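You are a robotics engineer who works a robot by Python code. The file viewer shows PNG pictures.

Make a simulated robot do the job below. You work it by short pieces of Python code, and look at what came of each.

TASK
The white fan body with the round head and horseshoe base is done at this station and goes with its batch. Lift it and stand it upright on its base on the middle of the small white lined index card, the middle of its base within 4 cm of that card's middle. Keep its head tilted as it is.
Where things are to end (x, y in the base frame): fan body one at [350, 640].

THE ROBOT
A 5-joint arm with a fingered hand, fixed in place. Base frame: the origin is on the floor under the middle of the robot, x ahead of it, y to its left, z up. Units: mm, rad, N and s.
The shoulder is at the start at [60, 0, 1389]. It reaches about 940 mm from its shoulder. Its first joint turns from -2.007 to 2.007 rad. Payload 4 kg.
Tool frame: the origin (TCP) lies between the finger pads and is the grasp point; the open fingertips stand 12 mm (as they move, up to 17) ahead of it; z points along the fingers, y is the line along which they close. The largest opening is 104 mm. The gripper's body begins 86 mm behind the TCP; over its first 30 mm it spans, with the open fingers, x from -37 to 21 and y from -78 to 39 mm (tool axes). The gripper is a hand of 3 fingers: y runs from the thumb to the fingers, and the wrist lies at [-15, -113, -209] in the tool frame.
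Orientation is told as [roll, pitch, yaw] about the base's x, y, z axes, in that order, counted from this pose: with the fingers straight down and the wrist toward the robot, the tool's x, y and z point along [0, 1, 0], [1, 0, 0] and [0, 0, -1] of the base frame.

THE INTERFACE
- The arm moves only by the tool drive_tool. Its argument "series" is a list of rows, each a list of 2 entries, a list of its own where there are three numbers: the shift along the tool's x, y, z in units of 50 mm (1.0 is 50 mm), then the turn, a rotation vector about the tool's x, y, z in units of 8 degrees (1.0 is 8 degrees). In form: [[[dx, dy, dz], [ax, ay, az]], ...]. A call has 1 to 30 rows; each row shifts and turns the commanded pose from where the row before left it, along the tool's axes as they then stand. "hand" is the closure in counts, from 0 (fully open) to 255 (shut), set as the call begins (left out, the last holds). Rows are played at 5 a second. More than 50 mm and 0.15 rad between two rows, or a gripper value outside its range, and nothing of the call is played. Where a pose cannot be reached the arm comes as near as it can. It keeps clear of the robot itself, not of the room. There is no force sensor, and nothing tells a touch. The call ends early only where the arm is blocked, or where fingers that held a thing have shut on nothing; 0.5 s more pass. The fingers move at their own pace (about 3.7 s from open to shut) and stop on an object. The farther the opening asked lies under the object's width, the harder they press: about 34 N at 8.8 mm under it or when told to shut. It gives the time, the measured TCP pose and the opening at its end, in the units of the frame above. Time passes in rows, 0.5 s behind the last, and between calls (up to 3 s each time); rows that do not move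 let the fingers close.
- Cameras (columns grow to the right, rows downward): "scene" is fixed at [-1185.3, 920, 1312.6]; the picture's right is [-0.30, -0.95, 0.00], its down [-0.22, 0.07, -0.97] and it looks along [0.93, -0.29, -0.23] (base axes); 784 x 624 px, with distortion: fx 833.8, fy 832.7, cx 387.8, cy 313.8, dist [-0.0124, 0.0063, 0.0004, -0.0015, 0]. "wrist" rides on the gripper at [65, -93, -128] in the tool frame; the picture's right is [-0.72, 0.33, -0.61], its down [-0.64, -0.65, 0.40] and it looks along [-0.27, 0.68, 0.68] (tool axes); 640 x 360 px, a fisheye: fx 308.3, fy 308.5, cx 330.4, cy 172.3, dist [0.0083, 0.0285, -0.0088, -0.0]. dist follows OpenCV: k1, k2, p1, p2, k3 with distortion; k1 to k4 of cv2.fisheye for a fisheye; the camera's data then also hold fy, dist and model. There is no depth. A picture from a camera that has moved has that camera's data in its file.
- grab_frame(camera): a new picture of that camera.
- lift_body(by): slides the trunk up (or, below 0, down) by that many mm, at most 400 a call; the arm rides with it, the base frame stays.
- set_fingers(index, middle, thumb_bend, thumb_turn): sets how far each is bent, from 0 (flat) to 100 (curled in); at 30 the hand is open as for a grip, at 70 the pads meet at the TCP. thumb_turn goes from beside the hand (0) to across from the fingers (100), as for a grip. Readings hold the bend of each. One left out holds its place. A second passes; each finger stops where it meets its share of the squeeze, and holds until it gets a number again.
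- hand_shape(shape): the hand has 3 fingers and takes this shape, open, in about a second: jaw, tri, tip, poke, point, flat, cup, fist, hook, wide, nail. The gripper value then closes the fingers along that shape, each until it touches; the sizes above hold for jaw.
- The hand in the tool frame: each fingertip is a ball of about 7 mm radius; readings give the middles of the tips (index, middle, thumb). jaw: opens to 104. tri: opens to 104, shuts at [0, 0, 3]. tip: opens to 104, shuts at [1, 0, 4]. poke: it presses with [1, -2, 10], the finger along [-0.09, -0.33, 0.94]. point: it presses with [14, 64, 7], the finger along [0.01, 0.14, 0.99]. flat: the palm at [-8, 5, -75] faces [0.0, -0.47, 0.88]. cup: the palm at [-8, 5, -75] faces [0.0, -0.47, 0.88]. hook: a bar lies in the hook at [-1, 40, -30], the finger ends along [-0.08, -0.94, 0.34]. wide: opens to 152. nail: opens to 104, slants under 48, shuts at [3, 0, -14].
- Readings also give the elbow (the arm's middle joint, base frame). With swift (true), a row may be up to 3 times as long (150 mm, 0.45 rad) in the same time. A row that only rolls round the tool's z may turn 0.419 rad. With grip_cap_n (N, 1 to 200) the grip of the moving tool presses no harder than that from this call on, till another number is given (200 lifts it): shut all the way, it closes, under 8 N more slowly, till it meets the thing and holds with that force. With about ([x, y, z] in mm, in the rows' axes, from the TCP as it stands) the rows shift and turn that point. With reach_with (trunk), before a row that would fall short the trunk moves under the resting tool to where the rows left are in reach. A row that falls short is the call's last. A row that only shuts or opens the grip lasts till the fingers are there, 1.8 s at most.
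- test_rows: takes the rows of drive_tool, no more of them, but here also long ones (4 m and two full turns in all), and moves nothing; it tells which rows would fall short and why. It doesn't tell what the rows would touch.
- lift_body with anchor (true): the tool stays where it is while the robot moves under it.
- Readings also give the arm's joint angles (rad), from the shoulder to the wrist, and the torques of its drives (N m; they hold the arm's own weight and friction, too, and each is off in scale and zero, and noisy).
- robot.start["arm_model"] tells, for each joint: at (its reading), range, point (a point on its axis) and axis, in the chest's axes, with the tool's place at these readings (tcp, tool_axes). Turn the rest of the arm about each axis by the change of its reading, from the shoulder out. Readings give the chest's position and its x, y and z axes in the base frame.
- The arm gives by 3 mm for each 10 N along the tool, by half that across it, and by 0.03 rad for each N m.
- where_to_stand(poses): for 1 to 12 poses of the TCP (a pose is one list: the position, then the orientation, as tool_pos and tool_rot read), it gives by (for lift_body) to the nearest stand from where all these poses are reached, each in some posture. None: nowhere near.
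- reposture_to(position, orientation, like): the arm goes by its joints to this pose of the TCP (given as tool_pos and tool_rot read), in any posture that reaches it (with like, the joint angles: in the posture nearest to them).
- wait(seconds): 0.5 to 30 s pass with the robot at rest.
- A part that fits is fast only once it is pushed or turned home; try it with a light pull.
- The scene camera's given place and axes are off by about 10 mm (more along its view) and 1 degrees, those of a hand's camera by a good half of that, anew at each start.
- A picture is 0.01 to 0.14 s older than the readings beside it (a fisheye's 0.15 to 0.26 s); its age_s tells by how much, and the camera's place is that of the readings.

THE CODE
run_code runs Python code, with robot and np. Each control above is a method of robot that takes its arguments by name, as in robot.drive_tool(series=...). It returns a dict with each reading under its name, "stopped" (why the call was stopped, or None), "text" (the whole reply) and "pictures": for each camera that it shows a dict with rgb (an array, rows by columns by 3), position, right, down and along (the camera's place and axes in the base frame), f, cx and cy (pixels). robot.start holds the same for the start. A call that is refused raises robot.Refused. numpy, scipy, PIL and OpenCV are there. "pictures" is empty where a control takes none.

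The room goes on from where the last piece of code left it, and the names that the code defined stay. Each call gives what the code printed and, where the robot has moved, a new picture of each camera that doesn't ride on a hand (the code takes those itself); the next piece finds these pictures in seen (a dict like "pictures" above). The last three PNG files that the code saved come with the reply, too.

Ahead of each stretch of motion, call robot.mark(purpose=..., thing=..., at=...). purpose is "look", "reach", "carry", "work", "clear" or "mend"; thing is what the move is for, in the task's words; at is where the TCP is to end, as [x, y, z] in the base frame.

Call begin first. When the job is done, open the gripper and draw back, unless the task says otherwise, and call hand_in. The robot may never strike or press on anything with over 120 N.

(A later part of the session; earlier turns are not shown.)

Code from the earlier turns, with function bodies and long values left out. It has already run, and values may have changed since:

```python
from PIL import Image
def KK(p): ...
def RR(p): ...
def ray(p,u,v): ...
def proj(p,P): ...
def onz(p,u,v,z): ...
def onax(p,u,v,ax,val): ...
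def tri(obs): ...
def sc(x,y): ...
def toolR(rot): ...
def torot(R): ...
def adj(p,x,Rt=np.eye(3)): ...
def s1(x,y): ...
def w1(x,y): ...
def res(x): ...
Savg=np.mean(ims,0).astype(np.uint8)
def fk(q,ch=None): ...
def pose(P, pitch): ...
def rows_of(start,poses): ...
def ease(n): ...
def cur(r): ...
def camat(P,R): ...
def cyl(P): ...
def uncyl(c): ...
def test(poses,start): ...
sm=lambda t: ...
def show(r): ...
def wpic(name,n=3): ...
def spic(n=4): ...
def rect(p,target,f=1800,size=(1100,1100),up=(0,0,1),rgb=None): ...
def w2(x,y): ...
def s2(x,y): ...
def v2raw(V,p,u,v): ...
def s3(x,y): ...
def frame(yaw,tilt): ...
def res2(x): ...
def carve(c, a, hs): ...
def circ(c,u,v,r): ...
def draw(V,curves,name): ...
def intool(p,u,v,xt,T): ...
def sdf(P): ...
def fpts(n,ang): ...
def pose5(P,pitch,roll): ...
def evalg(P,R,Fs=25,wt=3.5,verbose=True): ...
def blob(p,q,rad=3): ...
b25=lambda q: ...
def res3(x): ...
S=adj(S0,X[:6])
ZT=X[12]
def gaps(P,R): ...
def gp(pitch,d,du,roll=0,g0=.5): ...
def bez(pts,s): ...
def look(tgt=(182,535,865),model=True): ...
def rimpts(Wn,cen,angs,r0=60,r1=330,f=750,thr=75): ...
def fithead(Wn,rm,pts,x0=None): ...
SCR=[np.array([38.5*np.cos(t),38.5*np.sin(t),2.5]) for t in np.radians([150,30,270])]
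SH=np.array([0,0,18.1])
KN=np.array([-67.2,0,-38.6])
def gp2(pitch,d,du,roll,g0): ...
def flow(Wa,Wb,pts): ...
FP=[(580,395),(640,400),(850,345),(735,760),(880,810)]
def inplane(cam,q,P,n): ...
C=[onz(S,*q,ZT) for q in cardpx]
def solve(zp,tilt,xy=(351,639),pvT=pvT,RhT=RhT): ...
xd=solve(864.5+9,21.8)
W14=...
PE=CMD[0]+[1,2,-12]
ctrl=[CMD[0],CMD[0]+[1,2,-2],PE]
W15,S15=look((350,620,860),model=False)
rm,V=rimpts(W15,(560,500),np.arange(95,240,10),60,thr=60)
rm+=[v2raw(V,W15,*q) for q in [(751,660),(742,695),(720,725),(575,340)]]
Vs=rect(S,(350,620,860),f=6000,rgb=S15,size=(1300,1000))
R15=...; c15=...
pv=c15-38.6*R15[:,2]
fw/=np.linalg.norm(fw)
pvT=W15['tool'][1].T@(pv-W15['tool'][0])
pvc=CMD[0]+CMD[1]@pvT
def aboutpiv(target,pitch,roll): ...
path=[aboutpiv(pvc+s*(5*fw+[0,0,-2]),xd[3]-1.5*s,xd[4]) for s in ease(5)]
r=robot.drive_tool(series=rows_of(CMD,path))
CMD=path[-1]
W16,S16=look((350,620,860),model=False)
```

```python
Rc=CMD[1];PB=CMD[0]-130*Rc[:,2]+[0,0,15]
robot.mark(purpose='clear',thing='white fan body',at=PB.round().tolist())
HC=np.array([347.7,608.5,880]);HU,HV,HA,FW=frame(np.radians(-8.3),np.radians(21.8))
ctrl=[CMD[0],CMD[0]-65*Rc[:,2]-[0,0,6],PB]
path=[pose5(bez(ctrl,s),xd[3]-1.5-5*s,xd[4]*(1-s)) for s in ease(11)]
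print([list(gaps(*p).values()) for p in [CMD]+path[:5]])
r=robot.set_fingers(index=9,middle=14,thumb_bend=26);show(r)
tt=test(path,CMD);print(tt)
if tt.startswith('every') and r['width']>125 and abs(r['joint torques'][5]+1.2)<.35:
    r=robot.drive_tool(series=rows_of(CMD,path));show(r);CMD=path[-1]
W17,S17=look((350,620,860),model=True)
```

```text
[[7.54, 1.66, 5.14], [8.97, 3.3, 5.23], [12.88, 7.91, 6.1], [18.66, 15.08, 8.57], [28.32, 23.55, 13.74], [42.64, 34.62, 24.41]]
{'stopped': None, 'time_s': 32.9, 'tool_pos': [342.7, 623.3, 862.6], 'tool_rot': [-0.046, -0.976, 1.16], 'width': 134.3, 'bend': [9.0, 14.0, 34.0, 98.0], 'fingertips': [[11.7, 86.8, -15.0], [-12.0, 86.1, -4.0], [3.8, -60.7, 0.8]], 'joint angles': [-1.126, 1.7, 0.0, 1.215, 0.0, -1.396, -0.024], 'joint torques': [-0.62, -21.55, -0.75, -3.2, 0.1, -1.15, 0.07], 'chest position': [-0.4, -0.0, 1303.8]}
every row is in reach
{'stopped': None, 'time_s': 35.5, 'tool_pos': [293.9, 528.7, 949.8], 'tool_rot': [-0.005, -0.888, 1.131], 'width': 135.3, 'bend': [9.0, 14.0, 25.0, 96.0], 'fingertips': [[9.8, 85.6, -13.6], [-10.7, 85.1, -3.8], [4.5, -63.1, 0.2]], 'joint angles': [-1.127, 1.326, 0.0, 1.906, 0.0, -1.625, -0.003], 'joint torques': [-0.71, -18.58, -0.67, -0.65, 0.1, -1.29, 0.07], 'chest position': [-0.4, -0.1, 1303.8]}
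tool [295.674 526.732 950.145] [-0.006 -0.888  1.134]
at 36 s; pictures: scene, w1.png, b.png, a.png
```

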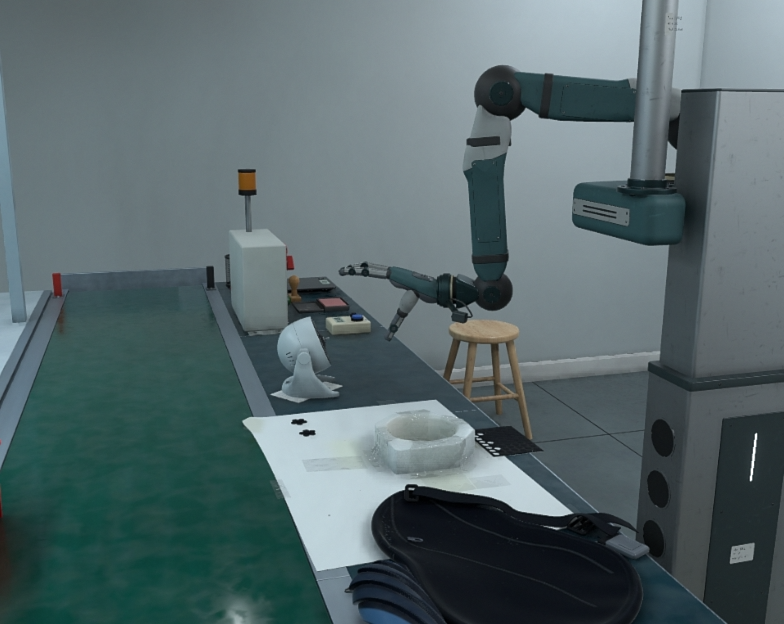

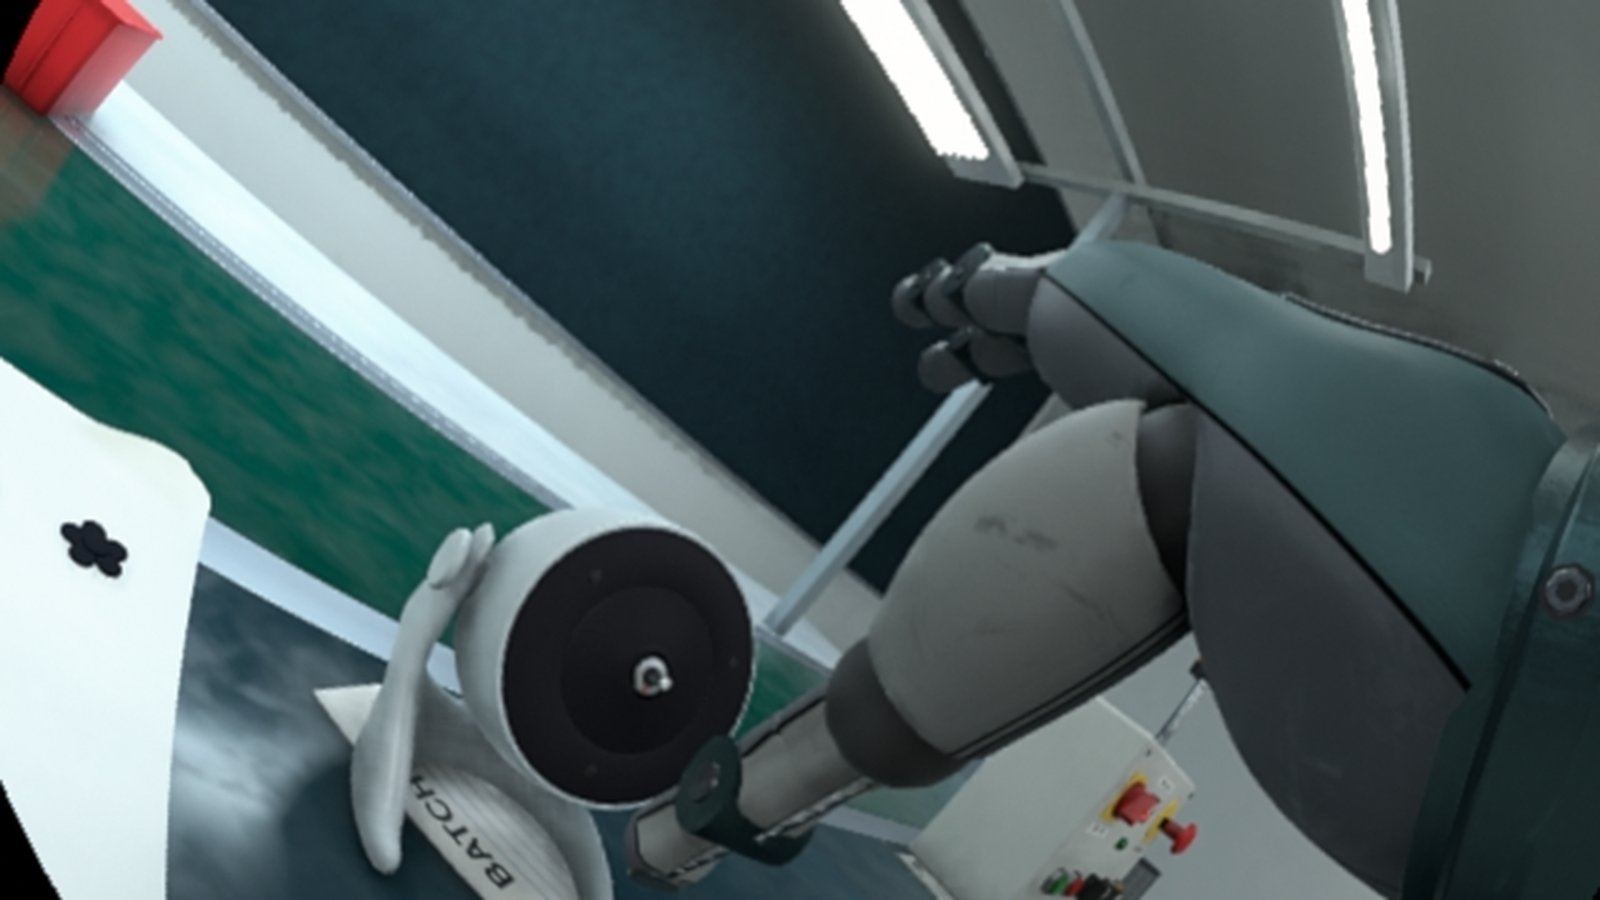

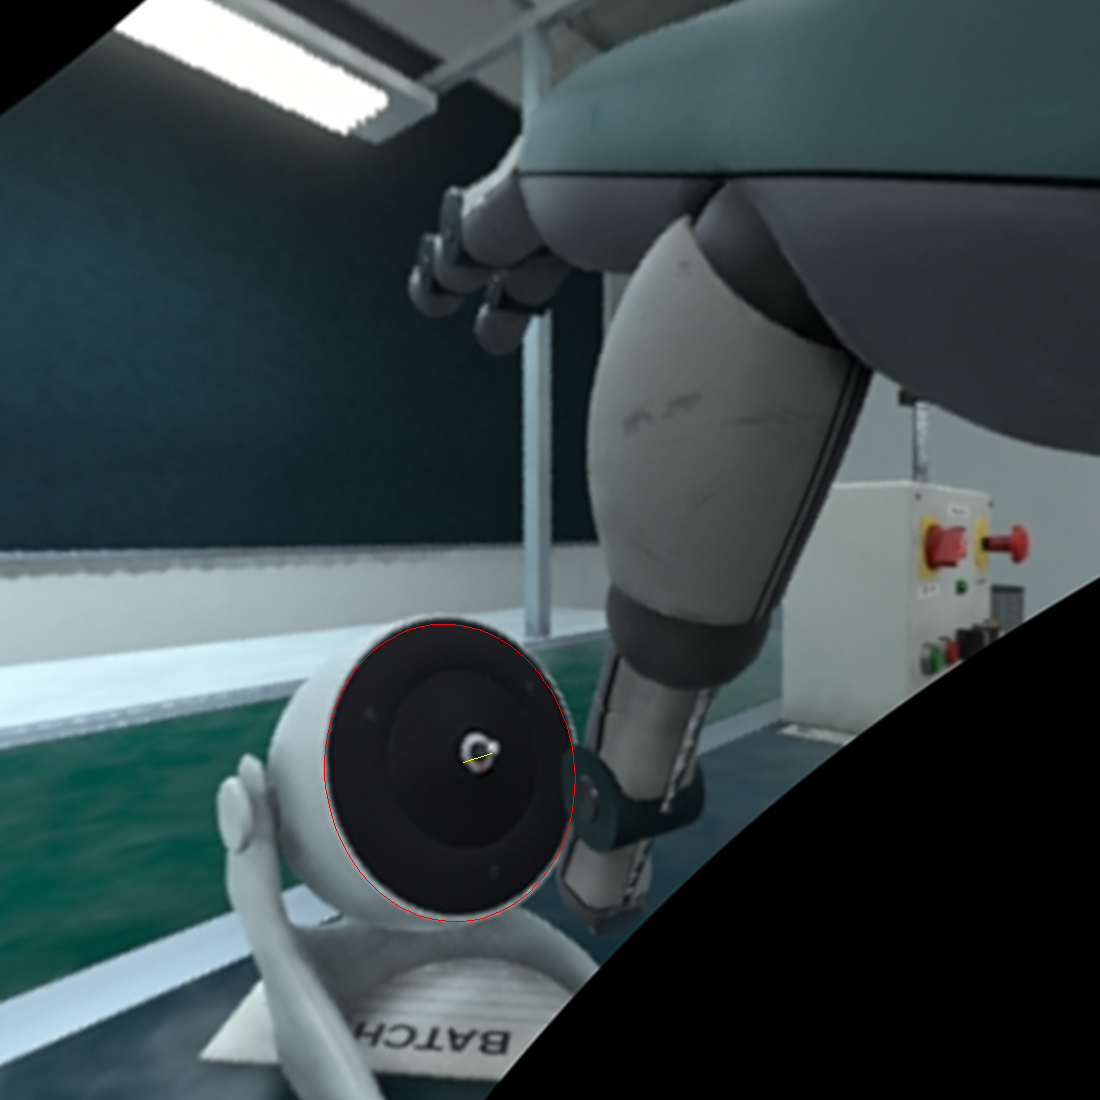

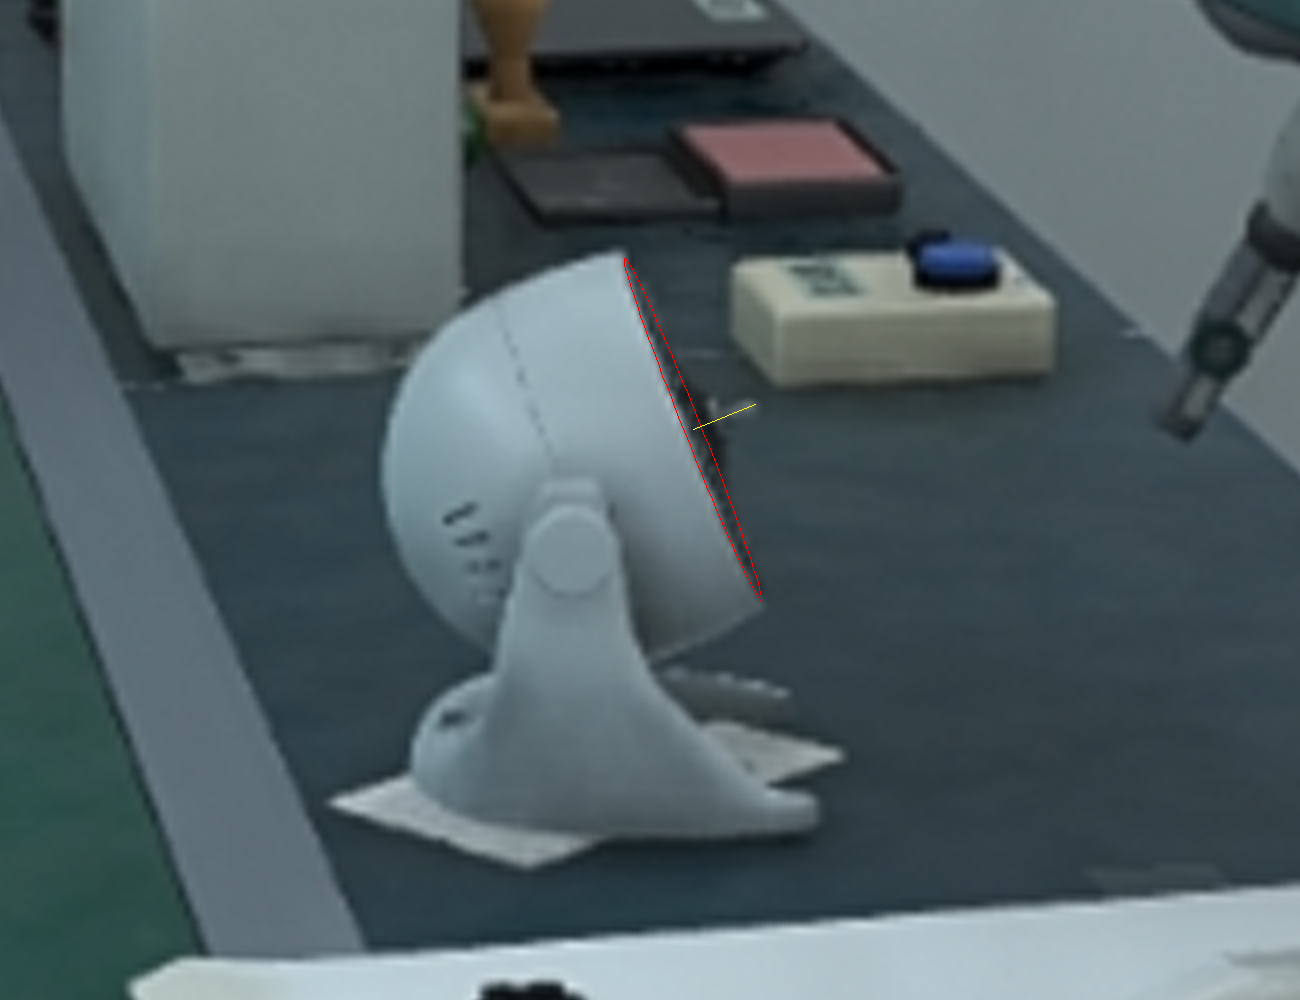

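```python
rm,V=rimpts(W17,(445,770),np.arange(70,260,10),80,220,thr=70)
Vs=rect(S,(350,620,860),f=6000,rgb=S17,size=(1300,1000))
cF,RF=fithead(W17,rm,[(W17,SCR[k],blob(W17,b25(q)),.7) for k,q in enumerate([(595,576),(733,662),(591,770)])]+[(W17,SH,b25((666,685)),1.5),(W17,KN,v2raw(V,W17,232,816),1.5),(S,KN,v2raw(Vs,S,571,553),.5),(S,SH,v2raw(Vs,S,755,406),.7)],np.r_[348,609,880,0,0,0])
pv=cF-38.6*RF[:,2];fw=RF[:2,2]/np.linalg.norm(RF[:2,2]);mid=pv[:2]+13*fw
print('pivot',pv,'base middle',mid,'to card',np.linalg.norm(mid-np.mean(C,0)[:2]),'to target',np.linalg.norm(mid-[350,640]))
print([onz(Vs,*q,ZT)[:2] for q in[(329,803),(528,868),(846,756)]])
Image.fromarray(np.clip(np.abs(S17.astype(float)-Savg)*4,0,255).astype(np.uint8)).save('d.png')
```

```text
c [348.493 608.562 881.983] tilt 21.5 yaw -7.9 roll 0.7 res [ 0.2  0.3  0.6  0.2  0.2  0.2 -0.  -0.4 -0.2 -0.   0.  -0.3  0.3 -0.2  0.3  0.  -0.2 -0.2 -0.  -0.9  2.1 -0.4  0.7 -0.1  0.6 -0.2 -0.4  0.1  0.3
  0.2 -1.7 -0.1 -1.8]
pivot [353.602 644.112 867.841] base middle [351.753 631.245] to card 5.779284547386458 to target 8.929169402576447
[array([345.938, 710.041]), array([283.634, 666.035]), array([357.621, 562.718])]
at 36 s; pictures: d.png
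```

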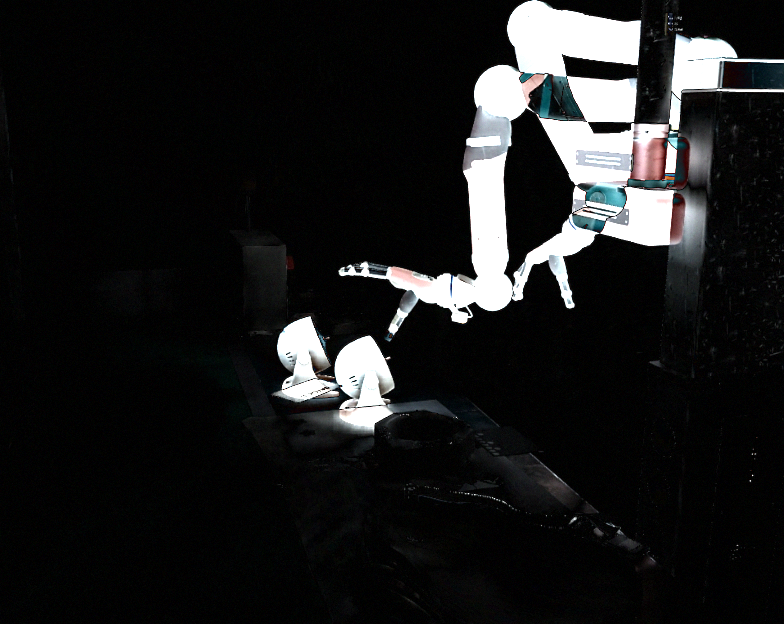

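Request:
hand_in()

```text
Handed in.
```

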